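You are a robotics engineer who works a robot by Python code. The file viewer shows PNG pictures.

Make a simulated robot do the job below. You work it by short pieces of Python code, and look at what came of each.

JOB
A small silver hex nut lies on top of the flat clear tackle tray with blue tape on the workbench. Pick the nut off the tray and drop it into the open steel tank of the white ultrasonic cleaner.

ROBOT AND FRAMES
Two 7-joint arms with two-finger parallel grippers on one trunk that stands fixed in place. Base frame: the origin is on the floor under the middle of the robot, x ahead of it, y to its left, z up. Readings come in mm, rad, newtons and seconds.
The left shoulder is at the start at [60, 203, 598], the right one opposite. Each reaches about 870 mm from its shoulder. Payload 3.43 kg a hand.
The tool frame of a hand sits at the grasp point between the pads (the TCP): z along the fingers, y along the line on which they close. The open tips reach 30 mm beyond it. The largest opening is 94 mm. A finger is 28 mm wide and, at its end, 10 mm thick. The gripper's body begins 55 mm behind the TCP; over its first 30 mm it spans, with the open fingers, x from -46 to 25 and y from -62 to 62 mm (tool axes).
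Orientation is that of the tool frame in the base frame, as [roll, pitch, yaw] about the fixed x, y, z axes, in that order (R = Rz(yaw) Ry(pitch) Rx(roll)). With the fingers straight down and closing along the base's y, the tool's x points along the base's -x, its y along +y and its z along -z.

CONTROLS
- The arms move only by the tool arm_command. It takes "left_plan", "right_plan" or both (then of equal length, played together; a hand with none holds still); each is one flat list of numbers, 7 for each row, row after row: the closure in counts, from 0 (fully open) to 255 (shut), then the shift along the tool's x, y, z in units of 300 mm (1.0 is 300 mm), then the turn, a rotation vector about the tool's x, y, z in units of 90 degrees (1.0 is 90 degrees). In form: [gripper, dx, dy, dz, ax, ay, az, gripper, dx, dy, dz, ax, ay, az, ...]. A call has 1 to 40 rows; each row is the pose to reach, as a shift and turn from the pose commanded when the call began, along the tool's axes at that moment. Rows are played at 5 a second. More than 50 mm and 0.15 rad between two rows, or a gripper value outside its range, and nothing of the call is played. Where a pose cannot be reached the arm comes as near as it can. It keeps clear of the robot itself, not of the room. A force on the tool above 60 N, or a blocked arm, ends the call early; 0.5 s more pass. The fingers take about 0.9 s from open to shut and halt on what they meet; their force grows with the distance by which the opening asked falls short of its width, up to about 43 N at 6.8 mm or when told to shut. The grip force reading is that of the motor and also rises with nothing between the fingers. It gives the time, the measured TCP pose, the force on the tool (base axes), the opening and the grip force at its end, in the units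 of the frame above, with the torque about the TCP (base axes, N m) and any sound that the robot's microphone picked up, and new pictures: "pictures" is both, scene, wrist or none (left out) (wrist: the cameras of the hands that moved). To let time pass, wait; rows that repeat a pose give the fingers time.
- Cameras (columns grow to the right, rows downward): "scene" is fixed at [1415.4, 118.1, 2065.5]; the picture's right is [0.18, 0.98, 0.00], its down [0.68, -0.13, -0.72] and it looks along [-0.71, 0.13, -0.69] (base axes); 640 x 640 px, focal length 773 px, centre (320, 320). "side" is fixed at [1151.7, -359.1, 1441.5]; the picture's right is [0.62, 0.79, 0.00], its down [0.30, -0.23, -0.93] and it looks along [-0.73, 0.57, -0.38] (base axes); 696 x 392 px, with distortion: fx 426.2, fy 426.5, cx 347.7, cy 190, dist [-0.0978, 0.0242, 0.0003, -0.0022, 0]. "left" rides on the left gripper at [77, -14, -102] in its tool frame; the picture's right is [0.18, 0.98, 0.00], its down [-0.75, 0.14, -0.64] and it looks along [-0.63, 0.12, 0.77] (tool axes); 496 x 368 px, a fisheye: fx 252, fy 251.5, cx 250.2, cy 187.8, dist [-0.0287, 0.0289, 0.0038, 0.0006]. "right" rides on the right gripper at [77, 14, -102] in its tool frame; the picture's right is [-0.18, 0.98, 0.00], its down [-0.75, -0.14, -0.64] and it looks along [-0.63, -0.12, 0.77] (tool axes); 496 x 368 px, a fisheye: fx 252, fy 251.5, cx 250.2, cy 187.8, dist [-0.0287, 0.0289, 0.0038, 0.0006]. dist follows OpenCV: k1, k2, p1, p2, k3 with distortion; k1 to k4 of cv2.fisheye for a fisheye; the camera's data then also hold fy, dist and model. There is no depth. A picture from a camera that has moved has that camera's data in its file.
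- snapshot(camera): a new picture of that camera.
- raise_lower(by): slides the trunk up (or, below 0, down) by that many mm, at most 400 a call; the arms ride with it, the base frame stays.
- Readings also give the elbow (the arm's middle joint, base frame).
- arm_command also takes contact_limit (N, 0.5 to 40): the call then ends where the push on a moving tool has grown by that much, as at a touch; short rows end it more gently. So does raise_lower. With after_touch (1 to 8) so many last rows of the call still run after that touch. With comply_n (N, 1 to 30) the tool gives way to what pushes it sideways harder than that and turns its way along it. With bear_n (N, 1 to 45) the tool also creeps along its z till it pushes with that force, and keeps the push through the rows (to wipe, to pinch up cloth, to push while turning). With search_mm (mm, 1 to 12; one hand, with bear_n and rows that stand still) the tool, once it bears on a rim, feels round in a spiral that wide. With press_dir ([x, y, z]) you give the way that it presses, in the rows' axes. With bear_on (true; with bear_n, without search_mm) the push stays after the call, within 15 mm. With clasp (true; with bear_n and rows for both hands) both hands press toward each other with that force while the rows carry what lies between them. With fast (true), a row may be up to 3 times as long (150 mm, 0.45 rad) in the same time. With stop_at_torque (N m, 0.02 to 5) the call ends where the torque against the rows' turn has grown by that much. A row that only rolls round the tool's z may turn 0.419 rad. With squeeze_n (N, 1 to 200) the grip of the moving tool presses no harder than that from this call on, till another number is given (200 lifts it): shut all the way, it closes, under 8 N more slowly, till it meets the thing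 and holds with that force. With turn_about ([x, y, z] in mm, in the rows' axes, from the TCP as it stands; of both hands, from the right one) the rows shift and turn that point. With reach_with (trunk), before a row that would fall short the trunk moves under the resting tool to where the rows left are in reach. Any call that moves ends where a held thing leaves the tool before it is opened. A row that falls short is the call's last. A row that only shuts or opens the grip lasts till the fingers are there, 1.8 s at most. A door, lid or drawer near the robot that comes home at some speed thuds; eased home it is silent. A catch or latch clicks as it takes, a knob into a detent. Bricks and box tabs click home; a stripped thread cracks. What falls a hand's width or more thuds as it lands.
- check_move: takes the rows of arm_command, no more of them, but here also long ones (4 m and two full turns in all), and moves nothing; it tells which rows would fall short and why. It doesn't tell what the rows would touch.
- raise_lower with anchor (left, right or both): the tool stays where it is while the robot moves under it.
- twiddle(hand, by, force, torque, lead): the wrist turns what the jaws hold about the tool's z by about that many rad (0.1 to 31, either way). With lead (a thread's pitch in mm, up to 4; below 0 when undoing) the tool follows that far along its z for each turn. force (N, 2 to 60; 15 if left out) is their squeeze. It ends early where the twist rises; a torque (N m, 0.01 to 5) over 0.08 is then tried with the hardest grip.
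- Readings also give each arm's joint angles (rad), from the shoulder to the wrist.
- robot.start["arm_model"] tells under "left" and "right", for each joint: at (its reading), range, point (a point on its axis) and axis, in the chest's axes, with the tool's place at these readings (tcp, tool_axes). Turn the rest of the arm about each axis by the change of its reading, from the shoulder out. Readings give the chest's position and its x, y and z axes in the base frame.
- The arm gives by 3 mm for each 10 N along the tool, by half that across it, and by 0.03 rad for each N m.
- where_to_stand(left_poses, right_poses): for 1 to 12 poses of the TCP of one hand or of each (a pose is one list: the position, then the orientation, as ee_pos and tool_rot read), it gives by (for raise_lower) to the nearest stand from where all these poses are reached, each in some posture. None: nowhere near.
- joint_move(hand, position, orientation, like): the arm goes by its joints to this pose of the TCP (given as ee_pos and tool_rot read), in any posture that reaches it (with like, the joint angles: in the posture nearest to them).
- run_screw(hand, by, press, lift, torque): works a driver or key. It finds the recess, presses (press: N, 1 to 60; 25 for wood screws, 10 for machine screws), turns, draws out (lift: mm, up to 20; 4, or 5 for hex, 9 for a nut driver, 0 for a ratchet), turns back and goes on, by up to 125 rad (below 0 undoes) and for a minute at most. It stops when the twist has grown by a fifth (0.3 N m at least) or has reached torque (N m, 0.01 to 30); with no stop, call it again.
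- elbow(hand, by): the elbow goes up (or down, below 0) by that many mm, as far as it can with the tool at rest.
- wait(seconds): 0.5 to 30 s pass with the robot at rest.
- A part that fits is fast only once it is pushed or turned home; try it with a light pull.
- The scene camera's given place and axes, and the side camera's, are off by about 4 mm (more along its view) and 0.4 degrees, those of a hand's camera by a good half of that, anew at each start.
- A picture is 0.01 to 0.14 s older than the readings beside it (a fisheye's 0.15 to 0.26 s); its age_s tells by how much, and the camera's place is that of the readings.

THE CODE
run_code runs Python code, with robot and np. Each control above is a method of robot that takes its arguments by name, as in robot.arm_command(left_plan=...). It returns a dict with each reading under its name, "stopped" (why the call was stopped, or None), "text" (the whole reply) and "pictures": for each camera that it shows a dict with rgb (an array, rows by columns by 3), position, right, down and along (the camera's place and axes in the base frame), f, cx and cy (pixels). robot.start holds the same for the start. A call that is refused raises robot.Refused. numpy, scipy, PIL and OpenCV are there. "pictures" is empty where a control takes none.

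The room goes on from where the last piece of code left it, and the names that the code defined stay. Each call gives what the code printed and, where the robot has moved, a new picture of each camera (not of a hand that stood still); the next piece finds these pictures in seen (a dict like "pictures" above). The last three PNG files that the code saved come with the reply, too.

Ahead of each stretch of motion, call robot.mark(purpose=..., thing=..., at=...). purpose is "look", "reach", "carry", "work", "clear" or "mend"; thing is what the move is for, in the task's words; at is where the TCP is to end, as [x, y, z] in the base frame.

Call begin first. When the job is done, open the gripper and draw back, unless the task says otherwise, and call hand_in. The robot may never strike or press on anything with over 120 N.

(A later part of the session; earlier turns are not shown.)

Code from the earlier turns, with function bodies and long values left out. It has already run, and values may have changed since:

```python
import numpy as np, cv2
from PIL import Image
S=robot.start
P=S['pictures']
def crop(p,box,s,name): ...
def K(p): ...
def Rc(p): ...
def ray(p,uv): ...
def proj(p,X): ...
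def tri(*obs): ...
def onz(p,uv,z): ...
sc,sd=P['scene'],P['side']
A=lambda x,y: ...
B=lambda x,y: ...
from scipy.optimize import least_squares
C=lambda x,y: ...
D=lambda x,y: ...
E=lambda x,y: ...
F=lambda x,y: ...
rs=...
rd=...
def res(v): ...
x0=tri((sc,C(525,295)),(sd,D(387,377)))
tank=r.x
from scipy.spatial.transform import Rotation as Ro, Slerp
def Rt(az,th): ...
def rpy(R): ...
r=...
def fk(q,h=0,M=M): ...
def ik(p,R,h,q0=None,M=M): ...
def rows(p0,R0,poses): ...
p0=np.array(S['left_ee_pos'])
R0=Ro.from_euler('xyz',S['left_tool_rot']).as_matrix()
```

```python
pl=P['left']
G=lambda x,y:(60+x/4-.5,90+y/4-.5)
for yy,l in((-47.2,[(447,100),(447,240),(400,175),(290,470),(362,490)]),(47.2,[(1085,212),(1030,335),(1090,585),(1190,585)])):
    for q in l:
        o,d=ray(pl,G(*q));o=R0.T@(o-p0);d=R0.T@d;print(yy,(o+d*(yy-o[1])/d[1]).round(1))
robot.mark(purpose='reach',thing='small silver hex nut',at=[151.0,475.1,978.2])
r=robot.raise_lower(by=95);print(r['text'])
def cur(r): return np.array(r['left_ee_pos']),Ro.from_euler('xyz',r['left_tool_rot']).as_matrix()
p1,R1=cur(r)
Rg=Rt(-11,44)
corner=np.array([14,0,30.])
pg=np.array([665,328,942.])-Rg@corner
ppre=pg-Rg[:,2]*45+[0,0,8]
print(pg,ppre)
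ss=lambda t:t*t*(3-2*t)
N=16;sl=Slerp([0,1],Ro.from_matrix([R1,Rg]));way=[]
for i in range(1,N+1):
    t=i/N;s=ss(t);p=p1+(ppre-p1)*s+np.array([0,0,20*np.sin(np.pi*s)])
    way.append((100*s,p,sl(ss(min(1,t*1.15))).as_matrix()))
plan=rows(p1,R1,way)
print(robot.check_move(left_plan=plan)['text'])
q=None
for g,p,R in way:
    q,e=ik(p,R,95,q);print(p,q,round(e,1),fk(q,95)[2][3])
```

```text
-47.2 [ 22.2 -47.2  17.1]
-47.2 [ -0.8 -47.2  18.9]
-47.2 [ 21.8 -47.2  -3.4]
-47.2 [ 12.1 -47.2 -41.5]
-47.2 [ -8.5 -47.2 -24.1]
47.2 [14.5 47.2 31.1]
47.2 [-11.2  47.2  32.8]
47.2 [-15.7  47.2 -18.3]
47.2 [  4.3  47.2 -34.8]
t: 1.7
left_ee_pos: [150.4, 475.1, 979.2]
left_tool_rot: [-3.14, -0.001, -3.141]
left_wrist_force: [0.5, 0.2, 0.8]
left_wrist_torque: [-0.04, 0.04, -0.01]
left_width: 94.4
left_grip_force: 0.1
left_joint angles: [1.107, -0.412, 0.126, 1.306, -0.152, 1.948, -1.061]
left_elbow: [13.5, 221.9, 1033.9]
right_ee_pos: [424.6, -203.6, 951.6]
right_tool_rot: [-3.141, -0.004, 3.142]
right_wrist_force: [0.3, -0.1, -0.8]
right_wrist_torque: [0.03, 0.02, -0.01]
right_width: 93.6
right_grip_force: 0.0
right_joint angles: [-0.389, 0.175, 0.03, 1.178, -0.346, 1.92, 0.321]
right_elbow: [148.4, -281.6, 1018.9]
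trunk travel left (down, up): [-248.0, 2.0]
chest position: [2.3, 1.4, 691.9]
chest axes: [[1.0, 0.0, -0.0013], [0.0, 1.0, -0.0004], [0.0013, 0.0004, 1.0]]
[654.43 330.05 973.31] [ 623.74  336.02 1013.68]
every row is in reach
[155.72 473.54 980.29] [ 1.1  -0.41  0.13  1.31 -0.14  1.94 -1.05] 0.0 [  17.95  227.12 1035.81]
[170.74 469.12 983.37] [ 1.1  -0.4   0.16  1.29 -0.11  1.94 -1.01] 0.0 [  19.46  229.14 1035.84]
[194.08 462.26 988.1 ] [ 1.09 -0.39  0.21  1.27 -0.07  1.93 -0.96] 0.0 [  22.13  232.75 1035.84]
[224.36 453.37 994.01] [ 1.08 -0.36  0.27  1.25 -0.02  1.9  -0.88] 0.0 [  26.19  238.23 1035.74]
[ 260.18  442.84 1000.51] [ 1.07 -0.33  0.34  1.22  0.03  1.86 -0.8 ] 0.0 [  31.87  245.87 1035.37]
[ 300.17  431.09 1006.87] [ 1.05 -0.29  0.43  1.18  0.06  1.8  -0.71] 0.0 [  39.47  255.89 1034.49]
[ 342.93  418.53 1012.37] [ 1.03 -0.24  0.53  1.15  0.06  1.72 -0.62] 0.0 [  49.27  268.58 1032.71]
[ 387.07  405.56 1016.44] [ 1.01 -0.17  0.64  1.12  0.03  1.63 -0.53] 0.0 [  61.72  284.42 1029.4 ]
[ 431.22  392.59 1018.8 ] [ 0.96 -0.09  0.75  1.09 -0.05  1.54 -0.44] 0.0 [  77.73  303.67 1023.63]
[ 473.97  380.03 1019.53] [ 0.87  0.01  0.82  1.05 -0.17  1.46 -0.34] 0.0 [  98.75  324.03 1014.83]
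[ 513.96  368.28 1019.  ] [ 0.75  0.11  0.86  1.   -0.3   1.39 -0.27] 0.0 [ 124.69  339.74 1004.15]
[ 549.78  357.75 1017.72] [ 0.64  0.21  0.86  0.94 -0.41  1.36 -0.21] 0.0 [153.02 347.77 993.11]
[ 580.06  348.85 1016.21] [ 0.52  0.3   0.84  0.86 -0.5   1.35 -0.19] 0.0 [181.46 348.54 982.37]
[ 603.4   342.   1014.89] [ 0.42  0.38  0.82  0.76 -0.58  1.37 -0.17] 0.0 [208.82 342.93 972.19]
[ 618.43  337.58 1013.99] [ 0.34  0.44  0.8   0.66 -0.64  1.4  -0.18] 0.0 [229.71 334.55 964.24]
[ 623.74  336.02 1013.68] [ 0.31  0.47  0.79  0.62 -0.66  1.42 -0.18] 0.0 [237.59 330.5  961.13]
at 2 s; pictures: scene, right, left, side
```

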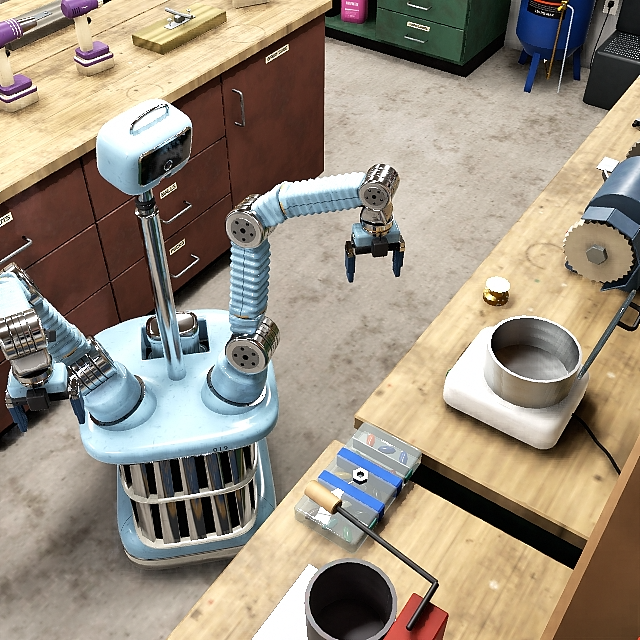

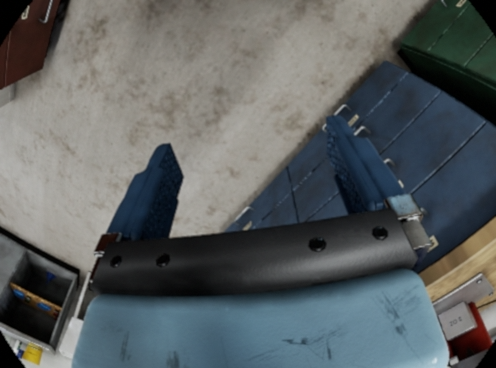

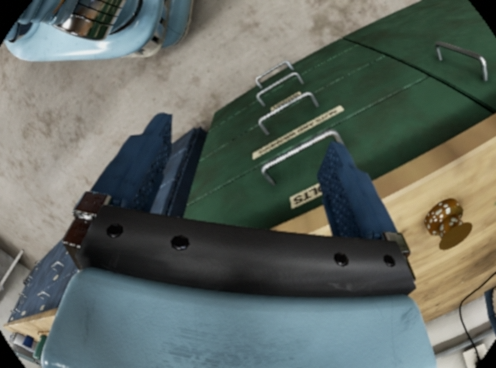

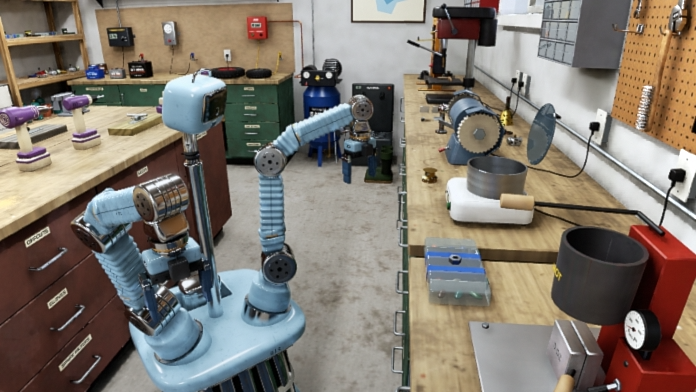

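```python
robot.mark(purpose='reach',thing='small silver hex nut',at=[float(x) for x in ppre])
r=robot.arm_command(left_plan=plan,pictures='both');print(r['text'])
pc,Rcmd=ppre.copy(),Rg.copy()
Q={k:robot.snapshot(camera=k)['pictures'][k] for k in('scene','side','left')}
crop(Q['scene'],(305,400,405,510),9,'a.png')
crop(Q['side'],(405,200,495,290),10,'b.png')
crop(Q['left'],(150,40,370,220),5,'c.png')
```

```text
t: 5.5
left_ee_pos: [623.9, 335.5, 1013.3]
left_tool_rot: [3.135, 0.764, 2.944]
left_wrist_force: [0.2, 0.0, -0.7]
left_wrist_torque: [0.0, 0.0, 0.02]
left_width: 59.0
left_grip_force: 0.1
left_joint angles: [0.305, 0.48, 0.84, 0.604, -0.705, 1.44, -0.176]
left_elbow: [239.5, 330.8, 960.5]
right_ee_pos: [423.2, -202.1, 952.1]
right_tool_rot: [-3.141, -0.002, 3.142]
right_wrist_force: [0.2, 0.1, -0.1]
right_wrist_torque: [0.0, -0.01, 0.04]
right_width: 93.6
right_grip_force: 0.1
right_joint angles: [-0.391, 0.173, 0.031, 1.176, -0.346, 1.922, 0.323]
right_elbow: [147.5, -282.6, 1019.3]
left joints allow a turn about the tool's z of: [2.793, -3.142]
trunk travel left (down, up): [-248.0, 2.0]
chest position: [2.1, -0.6, 691.4]
chest axes: [[1.0, -0.0001, -0.0023], [0.0001, 1.0, -0.0004], [0.0023, 0.0004, 1.0]]
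at 5 s; pictures: scene, left, side, a.png, b.png, c.png
```

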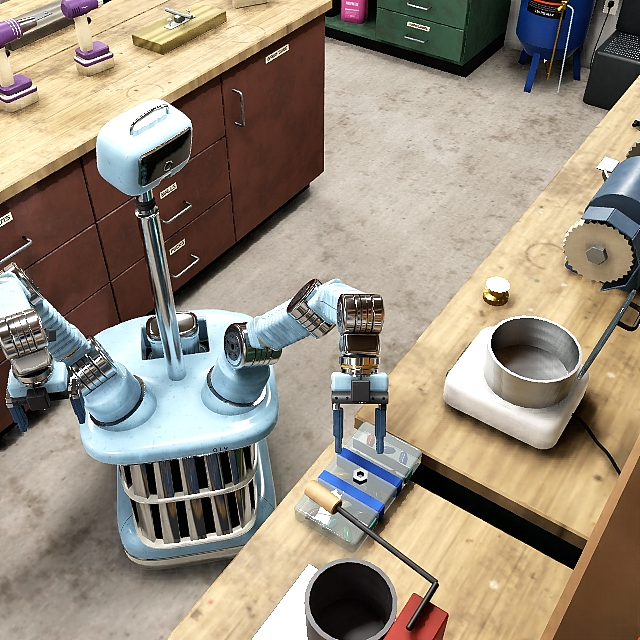

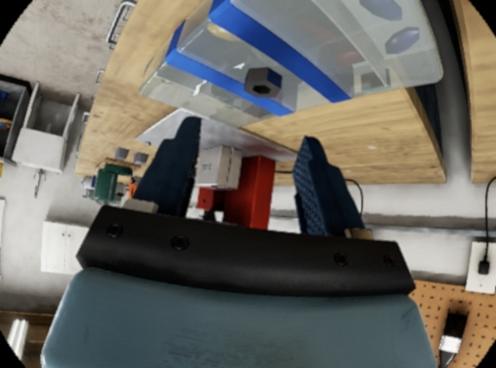

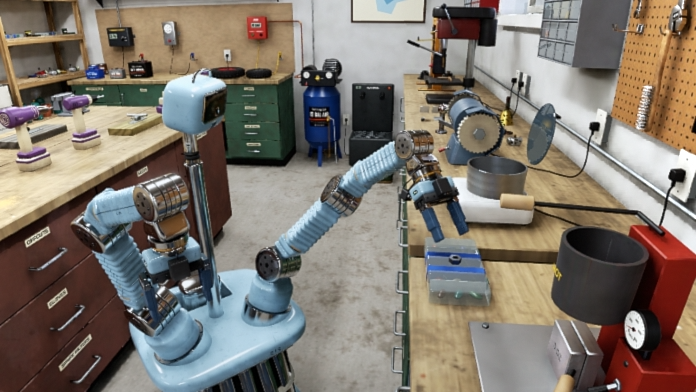

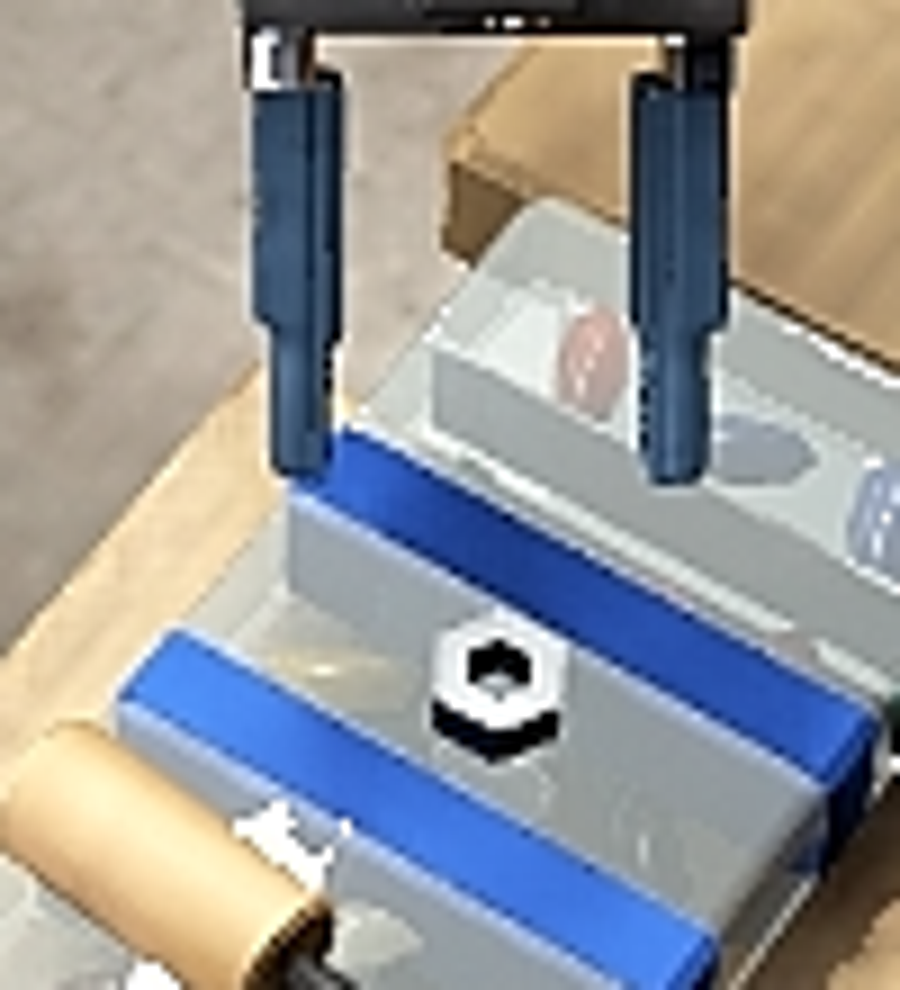

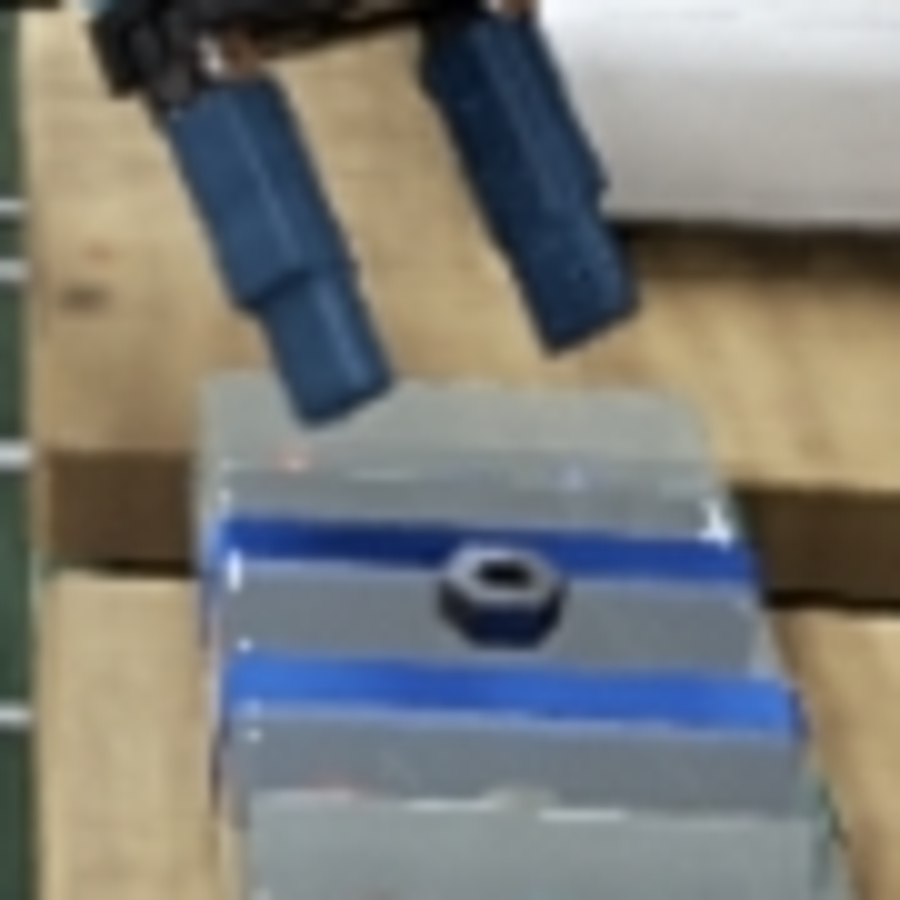

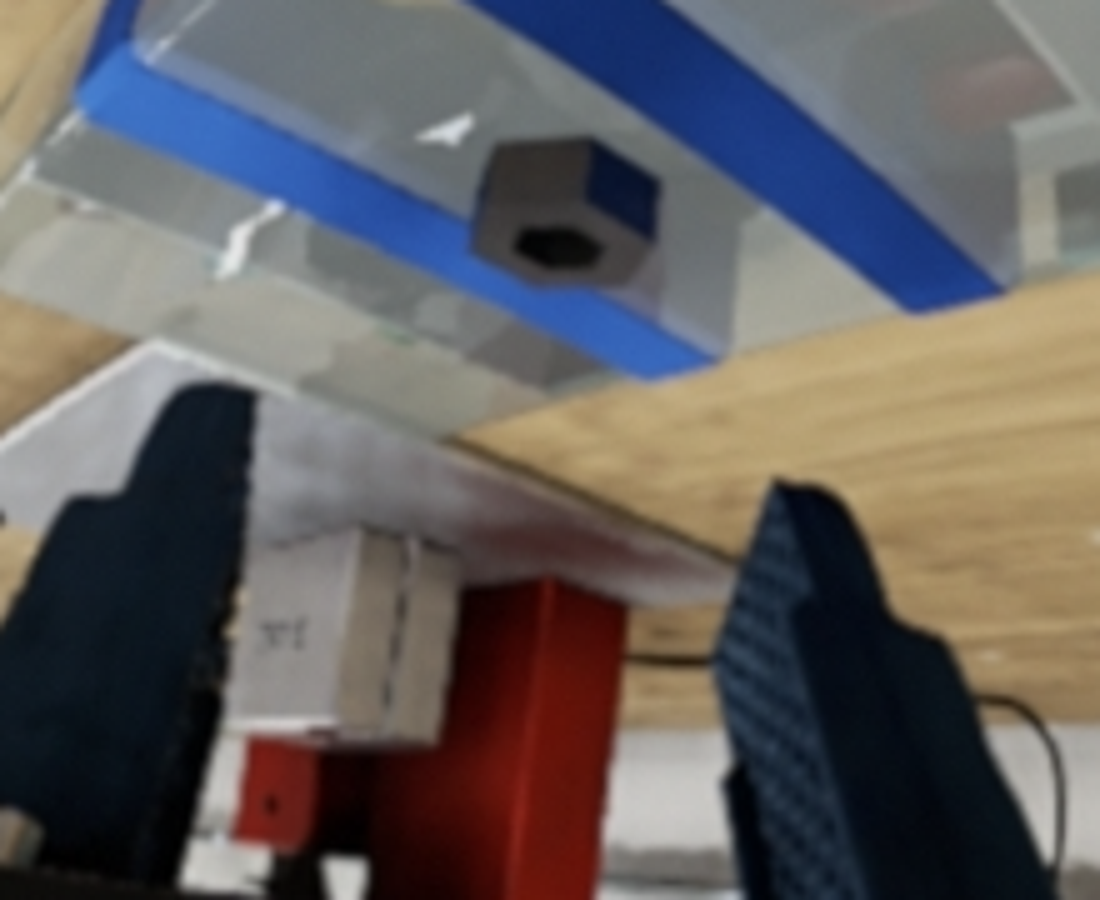

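```python
from PIL import ImageDraw
pm,Rm=cur(r)
A2=lambda x,y:(305+x/9-.5,400+y/9-.5)
B2=lambda x,y:(405+x/10-.5,200+y/10-.5)
C2=lambda x,y:(150+x/5-.5,40+y/5-.5)
tl=lambda X:(Rm.T@(np.array(X)-pm)).round(1)
# tip corners (lower, inner)
for nm,a,b,c in[('+y lower',(645,484),(553,354),(778,481)),('-y lower',(328,478),(320,424),(256,390))]:
    for obs in([(Q['scene'],A2(*a)),(Q['side'],B2(*b))],[(Q['scene'],A2(*a)),(Q['side'],B2(*b)),(Q['left'],C2(*c))]):
        X,e=tri(*obs);print(nm,X,e,tl(X))
X,e=tri((Q['scene'],A2(643,482)),(Q['side'],B2(636,314)),(Q['left'],C2(715,660)));print('+y upper',X,e,tl(X))
for nm,a,b,c in[('nut top',(498,667),(504,573),(557,248)),('near corner foot',None,(441,618),None)][:1]:
    for obs in([(Q['scene'],A2(*a)),(Q['side'],B2(*b))],[(Q['scene'],A2(*a)),(Q['side'],B2(*b)),(Q['left'],C2(*c))]):
        X,e=tri(*obs);print(nm,X,e,tl(X))
nut=X.copy()
def over(p,box,s,name,polys):
    im=Image.fromarray(p['rgb']).crop(box);im=im.resize((im.width*s,im.height*s),Image.BICUBIC);d=ImageDraw.Draw(im)
    for X,c in polys:
        u=(proj(p,X)+.5-box[:2])*s;d.line([tuple(a) for a in u],fill=c,width=1)
    im.save(name)
polys=[]
for sg in(-1,1):
    polys.append(([pm+Rm@np.array(v) for v in[(12,sg*29.5,0),(12,sg*29.5,30),(-12,sg*29.5,30),(-12,sg*29.5,0)]],'red'))
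t=np.radians(49+60*np.arange(7))
for dz in(0,-12):polys.append((np.c_[nut[0]+15*np.cos(t),nut[1]+15*np.sin(t),nut[2]+dz+0*t],'yellow'))
over(Q['scene'],(305,400,405,510),9,'a.png',polys)
over(Q['side'],(405,200,495,290),10,'b.png',polys)
over(Q['left'],(150,40,370,220),5,'c.png',polys)
```

```text
+y lower [652.7 356.4 990.8] [2.9, 2.9] [-1.9 25.9 33.1]
+y lower [646.4 361.6 982.8] [4.2, 5.3, 2.6] [ 8.9 29.8 33.9]
-y lower [635.7 298.4 985.4] [3.6, 3.6] [  5.7 -34.3  33. ]
-y lower [632.6 299.9 981.6] [3.8, 4.3, 1.8] [ 10.7 -33.4  33.4]
+y upper [ 665.5  357.5 1003.7] [4.0, 5.3, 3.7] [-19.7  29.5  32.4]
nut top [664.8 327.4 952.6] [0.8, 0.8] [11.9 -0.4 72.7]
nut top [659.5 330.8 945.6] [2.2, 4.0, 2.6] [21.   1.9 73.7]
at 5 s; pictures: a.png, b.png, c.png
```

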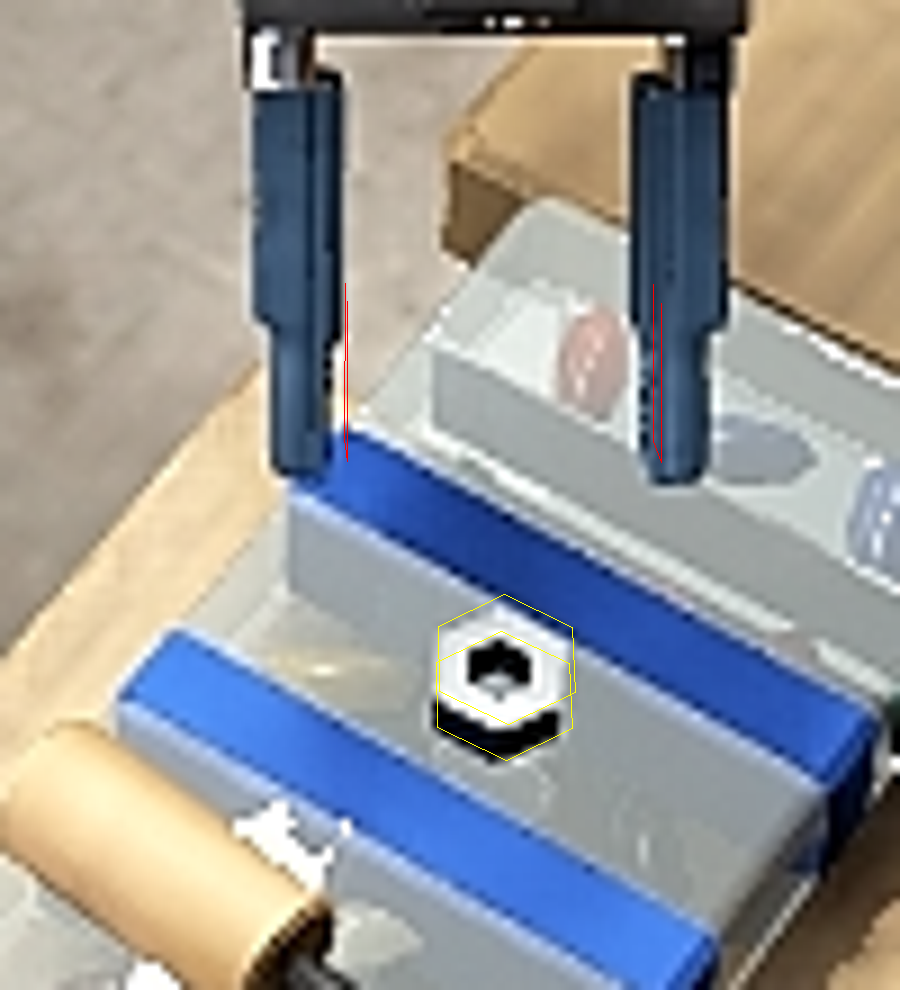

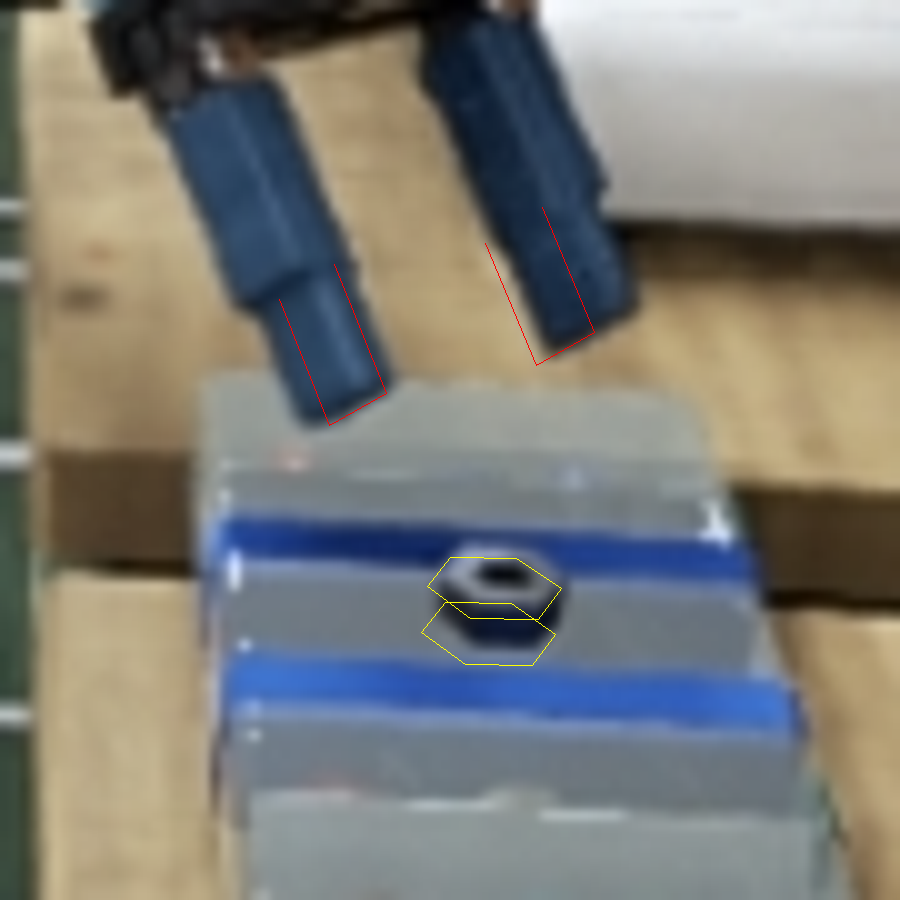

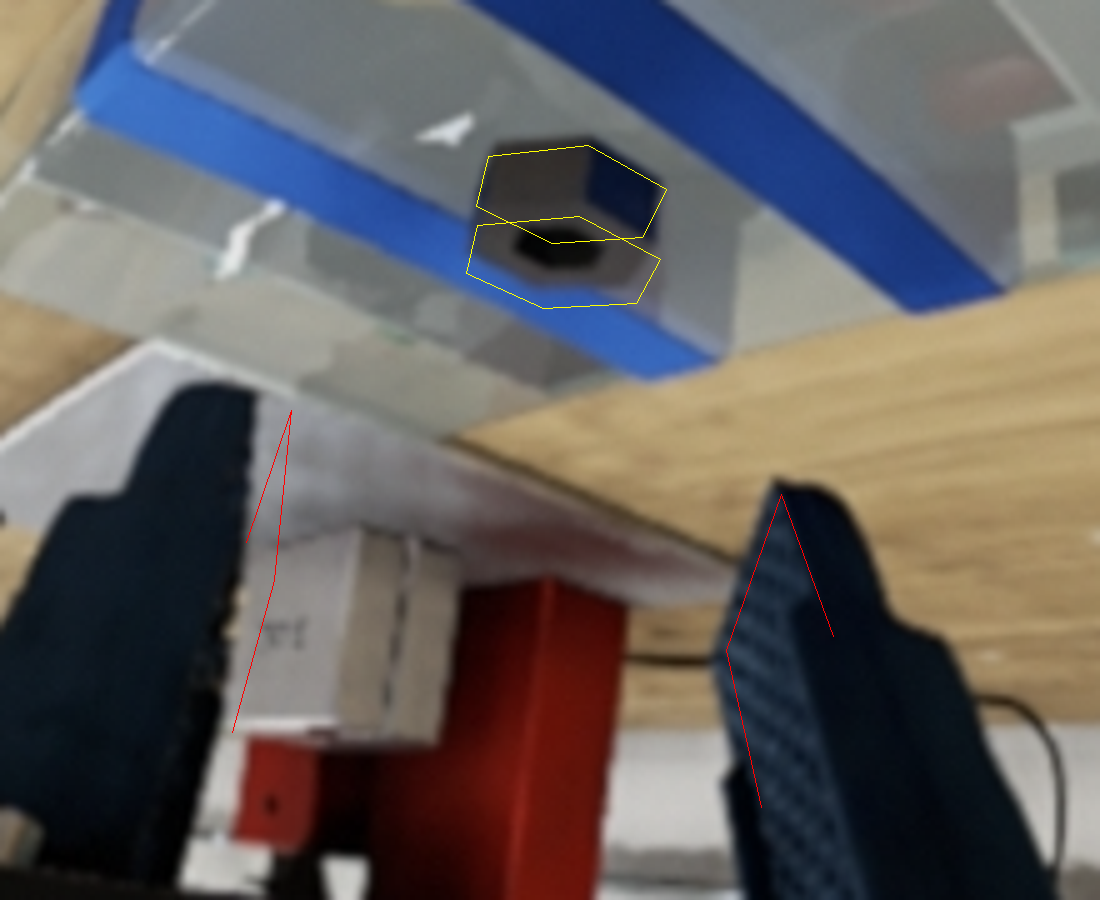

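```python
def adj(p,v):
    q=dict(p);R=Ro.from_rotvec(v[3:6]).as_matrix()
    q['position']=p['position']+v[:3]
    for k in('right','down','along'):q[k]=R@p[k]
    return q
names=['scene','side','left'];cv_={'scene':A2,'side':B2,'left':C2}
def hexv(n,k,dz): 
    a=np.radians(n[5]+60*k);return np.array([n[0]+n[3]*np.cos(a),n[1]+n[3]*np.sin(a),n[2]-dz*n[4]])
tapes=[({'scene':(118,700),'side':(222,706),'left':(77,103)},[650,256]),
       ({'scene':(176,630),'side':(222,656),'left':(131,44)},[633,273]),
       ({'scene':(876,712),'side':(752,541),'left':(1005,293)},[679,399]),
       ({'scene':(828,788),'side':(757,585),'left':(915,313)},[696,382]),
       ({'scene':(718,945),'side':(792,680),'left':(722,360)},[716,361])]
def resid(v):
    cams={k:adj(Q[k],v[6*i:6*i+6]) for i,k in enumerate(names)}
    n=v[18:24];hw,hy=v[24:26];o=[]
    def ob(k,X,uv,s=0.5): o.extend((proj(cams[k],X)[0]-cv_[k](*uv))/(s*(1.6 if k=='left' else 1)))
    T=lambda x,y,z:pm+Rm@np.array([x,y,z])
    ob('scene',T(0,hy,30),(643,484));ob('scene',T(0,-hy,30),(331,478))
    ob('side',T(hw,hy,30),(550,356));ob('side',T(-hw,-hy,30),(395,386))
    ob('left',T(hw,hy,30),(777,480));ob('left',T(-hw,hy,30),(714,660));ob('left',T(hw,-hy,30),(258,390))
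    for k,uv in(('scene',(498,667)),('side',(504,573)),('left',(557,248))):ob(k,n[:3],uv,.35)
    ob('left',hexv(n,2,1),(590,135));ob('left',hexv(n,3,1),(495,143));ob('left',hexv(n,1,1),(662,182))
    ob('left',hexv(n,2,0),(585,202));ob('left',hexv(n,1,0),(655,243));ob('left',hexv(n,0,0),(630,284));ob('left',hexv(n,5,0),(540,289));ob('left',hexv(n,4,0),(470,251))
    for k,uv in zip((2,1,0,5,4,3),[(502,606),(567,640),(565,703),(497,730),(431,698),(433,636)]):ob('scene',hexv(n,k,0),uv)
    ob('scene',hexv(n,5,1),(494,765));ob('side',hexv(n,4,1),(475,646));ob('side',hexv(n,5,1),(540,647))
    for j,(t,_) in enumerate(tapes):
        X=np.r_[v[26+2*j:28+2*j],n[2]-n[4]+.3]
        for k,uv in t.items():ob(k,X,uv,.8)
    for i,(sp,sr) in enumerate(((4,.007),(4,.007),(2.2,.004))):o.extend(v[6*i:6*i+3]/sp);o.extend(v[6*i+3:6*i+6]/sr)
    o+=[(hw-13.5)/1,(hy-30)/1]
    return np.array(o)
v0=np.r_[np.zeros(18),662,329,946,14,11,49,13.5,30,np.ravel([t[1] for t in tapes])]
s=least_squares(resid,v0,x_scale='jac');v=s.x
sg=np.sqrt(np.diag(np.linalg.inv(s.jac.T@s.jac)))
np.set_printoptions(precision=3)
print(v[:18].reshape(3,6));print(v[18:26],sg[18:26]);print(np.sqrt(np.mean(s.fun**2)),np.abs(s.fun).max())
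cal={k:v[6*i:6*i+6] for i,k in enumerate(names)}
sc,sd=adj(P['scene'],cal['scene']),adj(P['side'],cal['side'])
rr=least_squares(res,tank,diff_step=1e-3);print('tank',rr.x)
```

```text
[[-0.663  0.483  1.215  0.001  0.003 -0.003]
 [-0.783  0.922 -0.717 -0.005  0.004  0.   ]
 [-0.156  2.302  0.267 -0.001 -0.001  0.002]]
[655.865 333.223 945.017  14.082  11.853  46.111  13.741  30.842] [0.576 0.338 0.472 0.223 0.37  0.852 0.351 0.322]
0.6117307292265233 1.6280925420230652
tank [ 513.08   689.768 1048.168   82.099]
at 5 s; pictures: none, as the robot has not moved
```

```python
tank=rr.x.copy()
Rg=Rt(-13.5,43)
pg=np.array([655.9,333.2,935.0])-Rg@corner
N=8;sl=Slerp([0,1],Ro.from_matrix([Rcmd,Rg]))
way=[(100+25*ss(i/N),pc+(pg-pc)*ss(i/N),sl(ss(i/N)).as_matrix()) for i in range(1,N+1)]
plan=rows(pc,Rcmd,way)
t=robot.check_move(left_plan=plan)['text'];print(t,pg)
assert 'every row' in t
robot.mark(purpose='reach',thing='small silver hex nut',at=[float(x) for x in pg])
r=robot.arm_command(left_plan=plan,contact_limit=5);print(r['stopped'],r['text'])
pc,Rcmd=pg.copy(),Rg.copy()
Q2={k:robot.snapshot(camera=k)['pictures'][k] for k in names}
crop(Q2['scene'],(315,420,405,510),10,'a.png')
crop(Q2['side'],(405,200,495,290),10,'b.png')
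crop(Q2['left'],(150,40,370,220),5,'c.png')
```

```text
every row is in reach [645.961 335.586 966.489]
None t: 8.3
left_ee_pos: [645.6, 334.2, 965.8]
left_tool_rot: [3.14, 0.751, 2.908]
left_wrist_force: [-0.3, -0.2, 0.9]
left_wrist_torque: [0.0, 0.0, 0.02]
left_width: 49.9
left_grip_force: 0.2
left_joint angles: [0.443, 0.499, 0.922, 0.777, -0.693, 1.314, -0.171]
left_elbow: [239.5, 349.9, 947.3]
right_ee_pos: [423.3, -202.0, 952.1]
right_tool_rot: [-3.141, -0.002, 3.142]
right_wrist_force: [0.3, -0.3, 0.0]
right_wrist_torque: [0.01, -0.03, 0.01]
right_width: 93.6
right_grip_force: 0.2
right_joint angles: [-0.391, 0.171, 0.031, 1.18, -0.346, 1.92, 0.323]
right_elbow: [147.5, -282.6, 1019.3]
left joints allow a turn about the tool's z of: [2.967, -3.316]
trunk travel left (down, up): [-248.0, 2.0]
chest position: [1.4, 0.6, 692.6]
chest axes: [[1.0, 0.0, -0.0023], [0.0, 1.0, -0.0005], [0.0023, 0.0005, 1.0]]
at 8 s; pictures: scene, left, side, a.png, b.png, c.png
```

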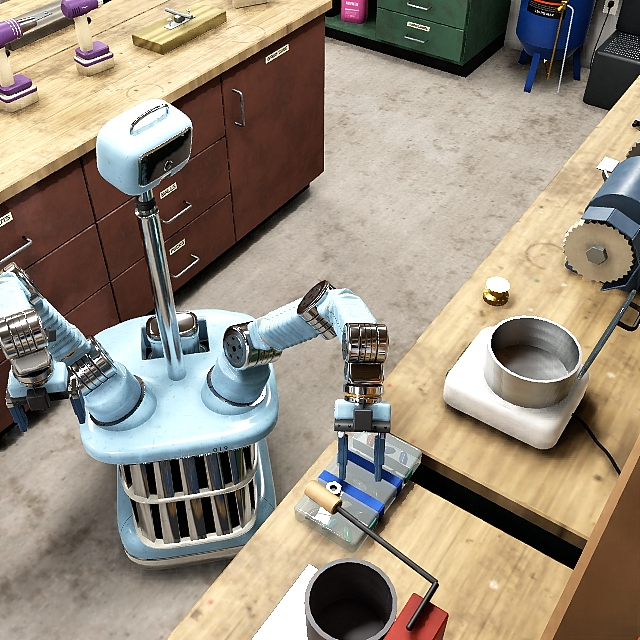

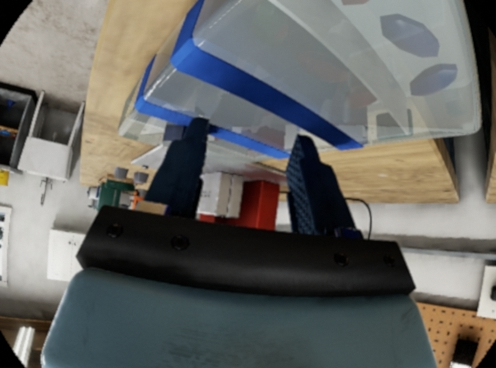

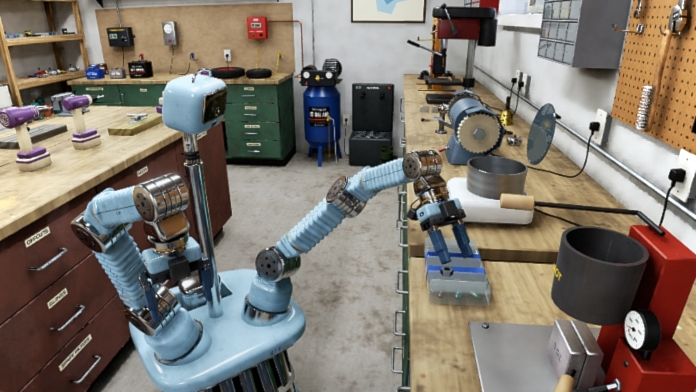

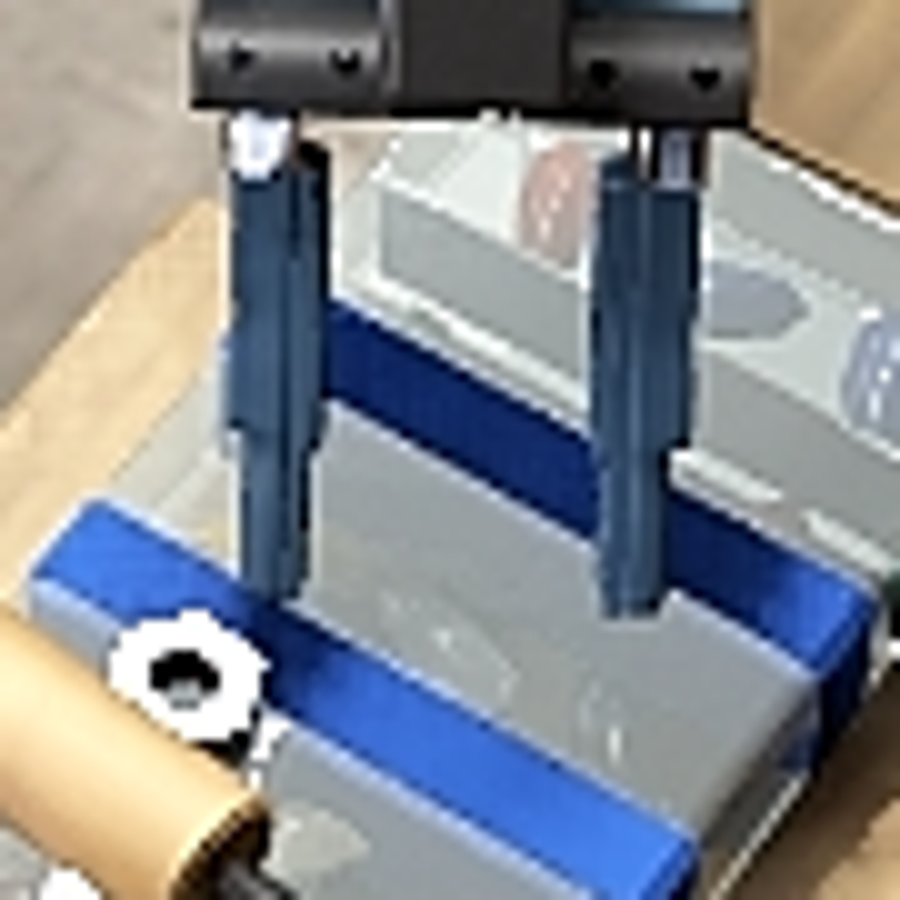

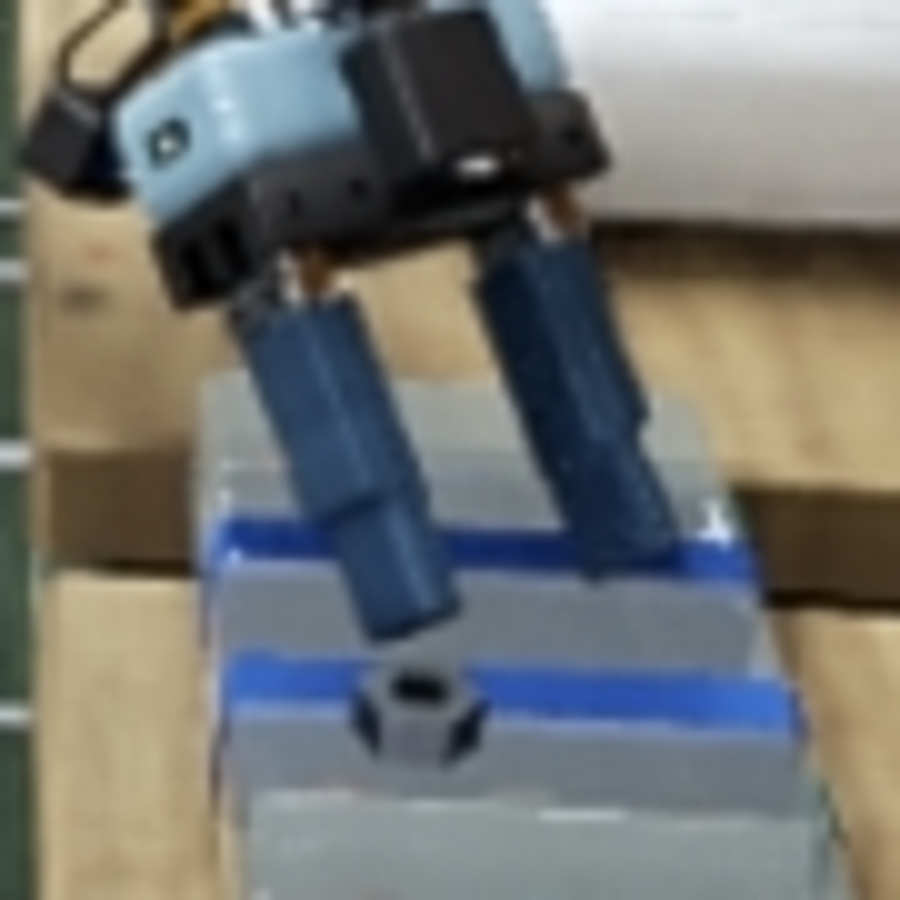

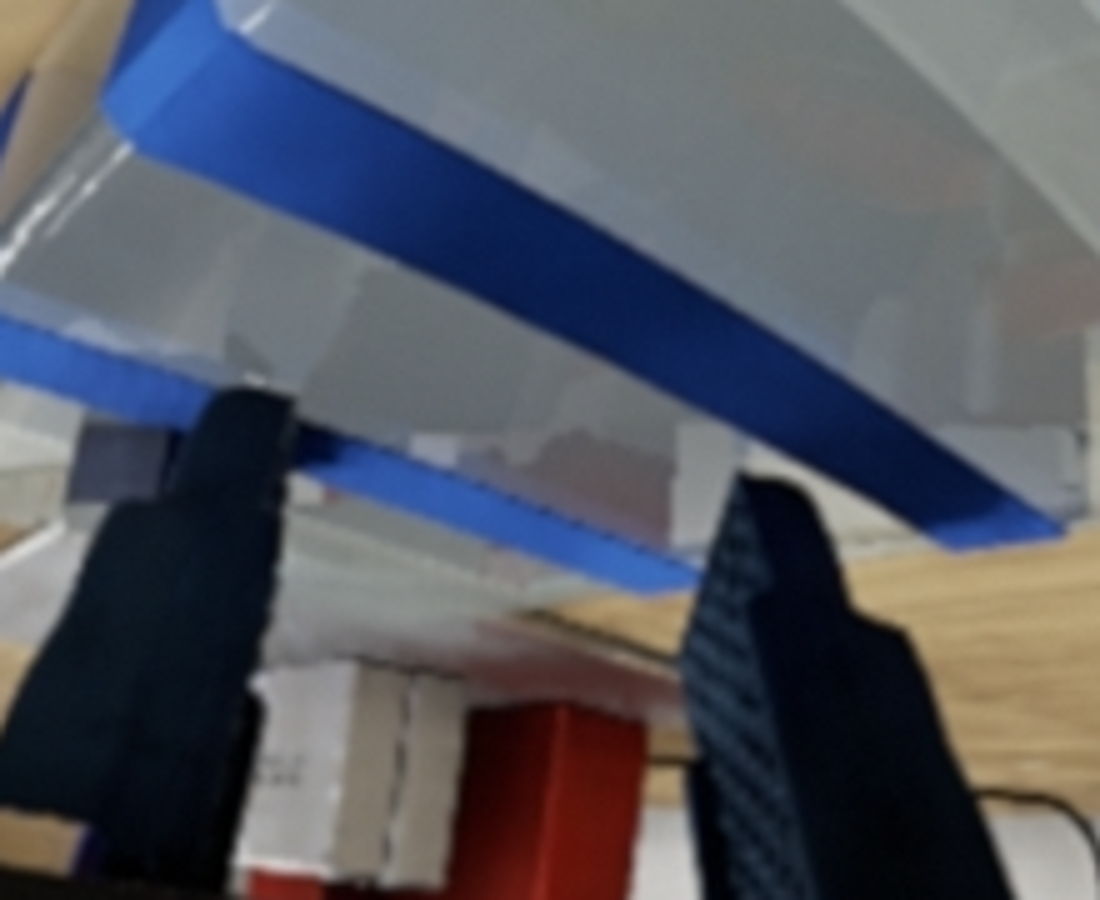

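```python
Q3={k:robot.snapshot(camera=k)['pictures'][k] for k in names}
A3=lambda x,y:(315+x/10-.5,420+y/10-.5)
print(tri((sc,A3(184,680)),(sd,B2(420,690))))
print(onz(sc,A3(184,680),945.2),onz(sd,B2(420,690),945.2))
crop(Q3['scene'],(318,472,350,504),28,'a.png')
crop(Q3['side'],(432,255,464,285),28,'b.png')
crop(Q3['left'],(150,105,230,165),12,'c.png')
```

```text
(array([674.8, 281.5, 945.1]), [0.2, 0.2])
[674.6 281.5 945.2] [675.2 281.3 945.2]
at 8 s; pictures: a.png, b.png, c.png
```

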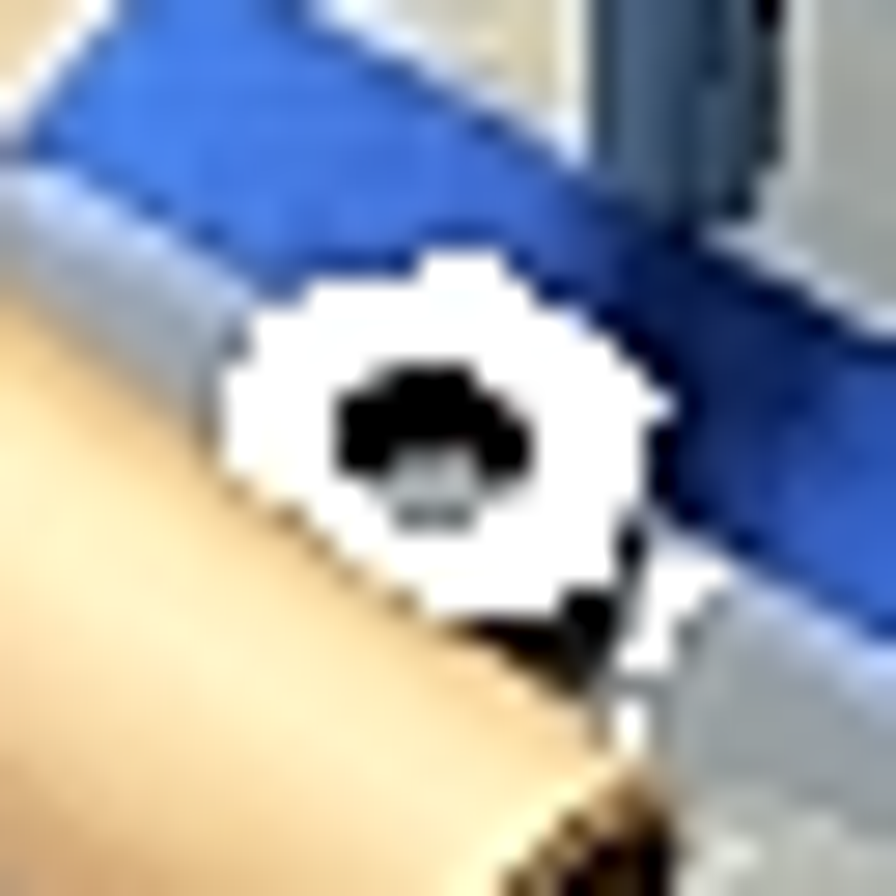

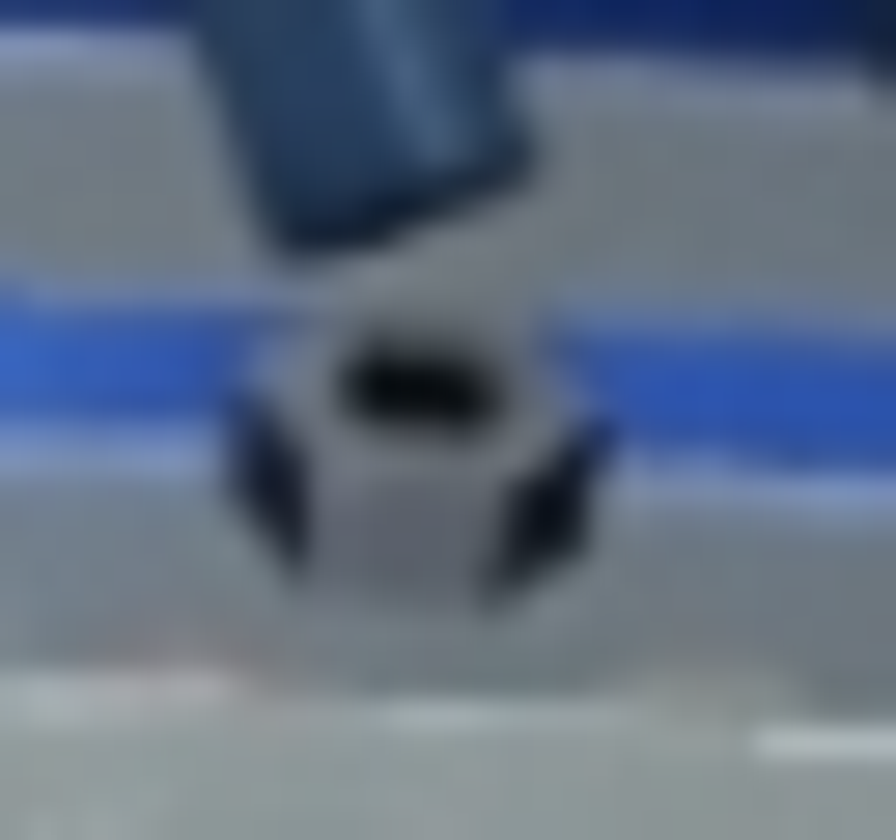

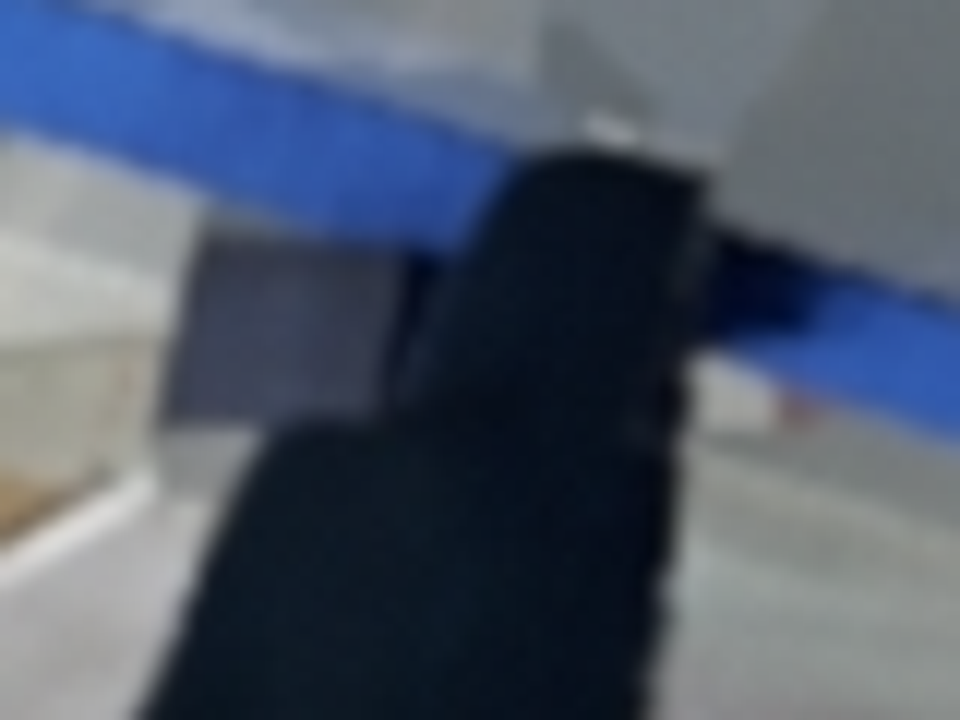

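```python
A4=lambda x,y:(318+x/28-.5,472+y/28-.5)
B4=lambda x,y:(432+x/28-.5,255+y/28-.5)
c=np.array([674.8,281.5,945.1])
for q in[(475,245),(670,402),(610,590),(215,440),(270,305)]:
    d=onz(sc,A4(*q),945.2)-c;print(d,np.degrees(np.arctan2(d[1],d[0]))%60)
for q in[(228,385),(310,465),(515,480),(612,425)]:
    d=onz(sd,B4(*q),945.2)-c;print('sd',d,np.degrees(np.arctan2(d[1],d[0]))%60)
polys=[]
for ang,col in((35,'yellow'),):
    t=np.radians(ang+60*np.arange(7))
    for dz in(0,-12):polys.append((np.c_[c[0]+14.1*np.cos(t),c[1]+14.1*np.sin(t),c[2]+dz+0*t],col))
over(adj(Q3['scene'],cal['scene']),(318,472,350,504),28,'a.png',polys)
over(adj(Q3['side'],cal['side']),(432,255,464,285),28,'b.png',polys)
over(adj(Q3['left'],cal['left']),(150,105,230,165),12,'c.png',polys)
```

```text
[-14.2   5.5   0.1] 38.82742138057034
[-0.8 15.   0.1] 33.05288251479226
[11.8  8.7  0.1] 36.40091128922233
[ -3.2 -12.9   0.1] 16.06831075819727
[-12.2  -7.7   0.1] 32.25797134181525
sd [ -9.6 -10.8   0.1] 48.366460663430104
sd [  1.7 -14.5   0.1] 36.68690932618253
sd [12.9 -4.2  0.1] 41.96571443287031
sd [12.8  7.4  0.1] 30.03328043599493
at 8 s; pictures: a.png, b.png, c.png
```

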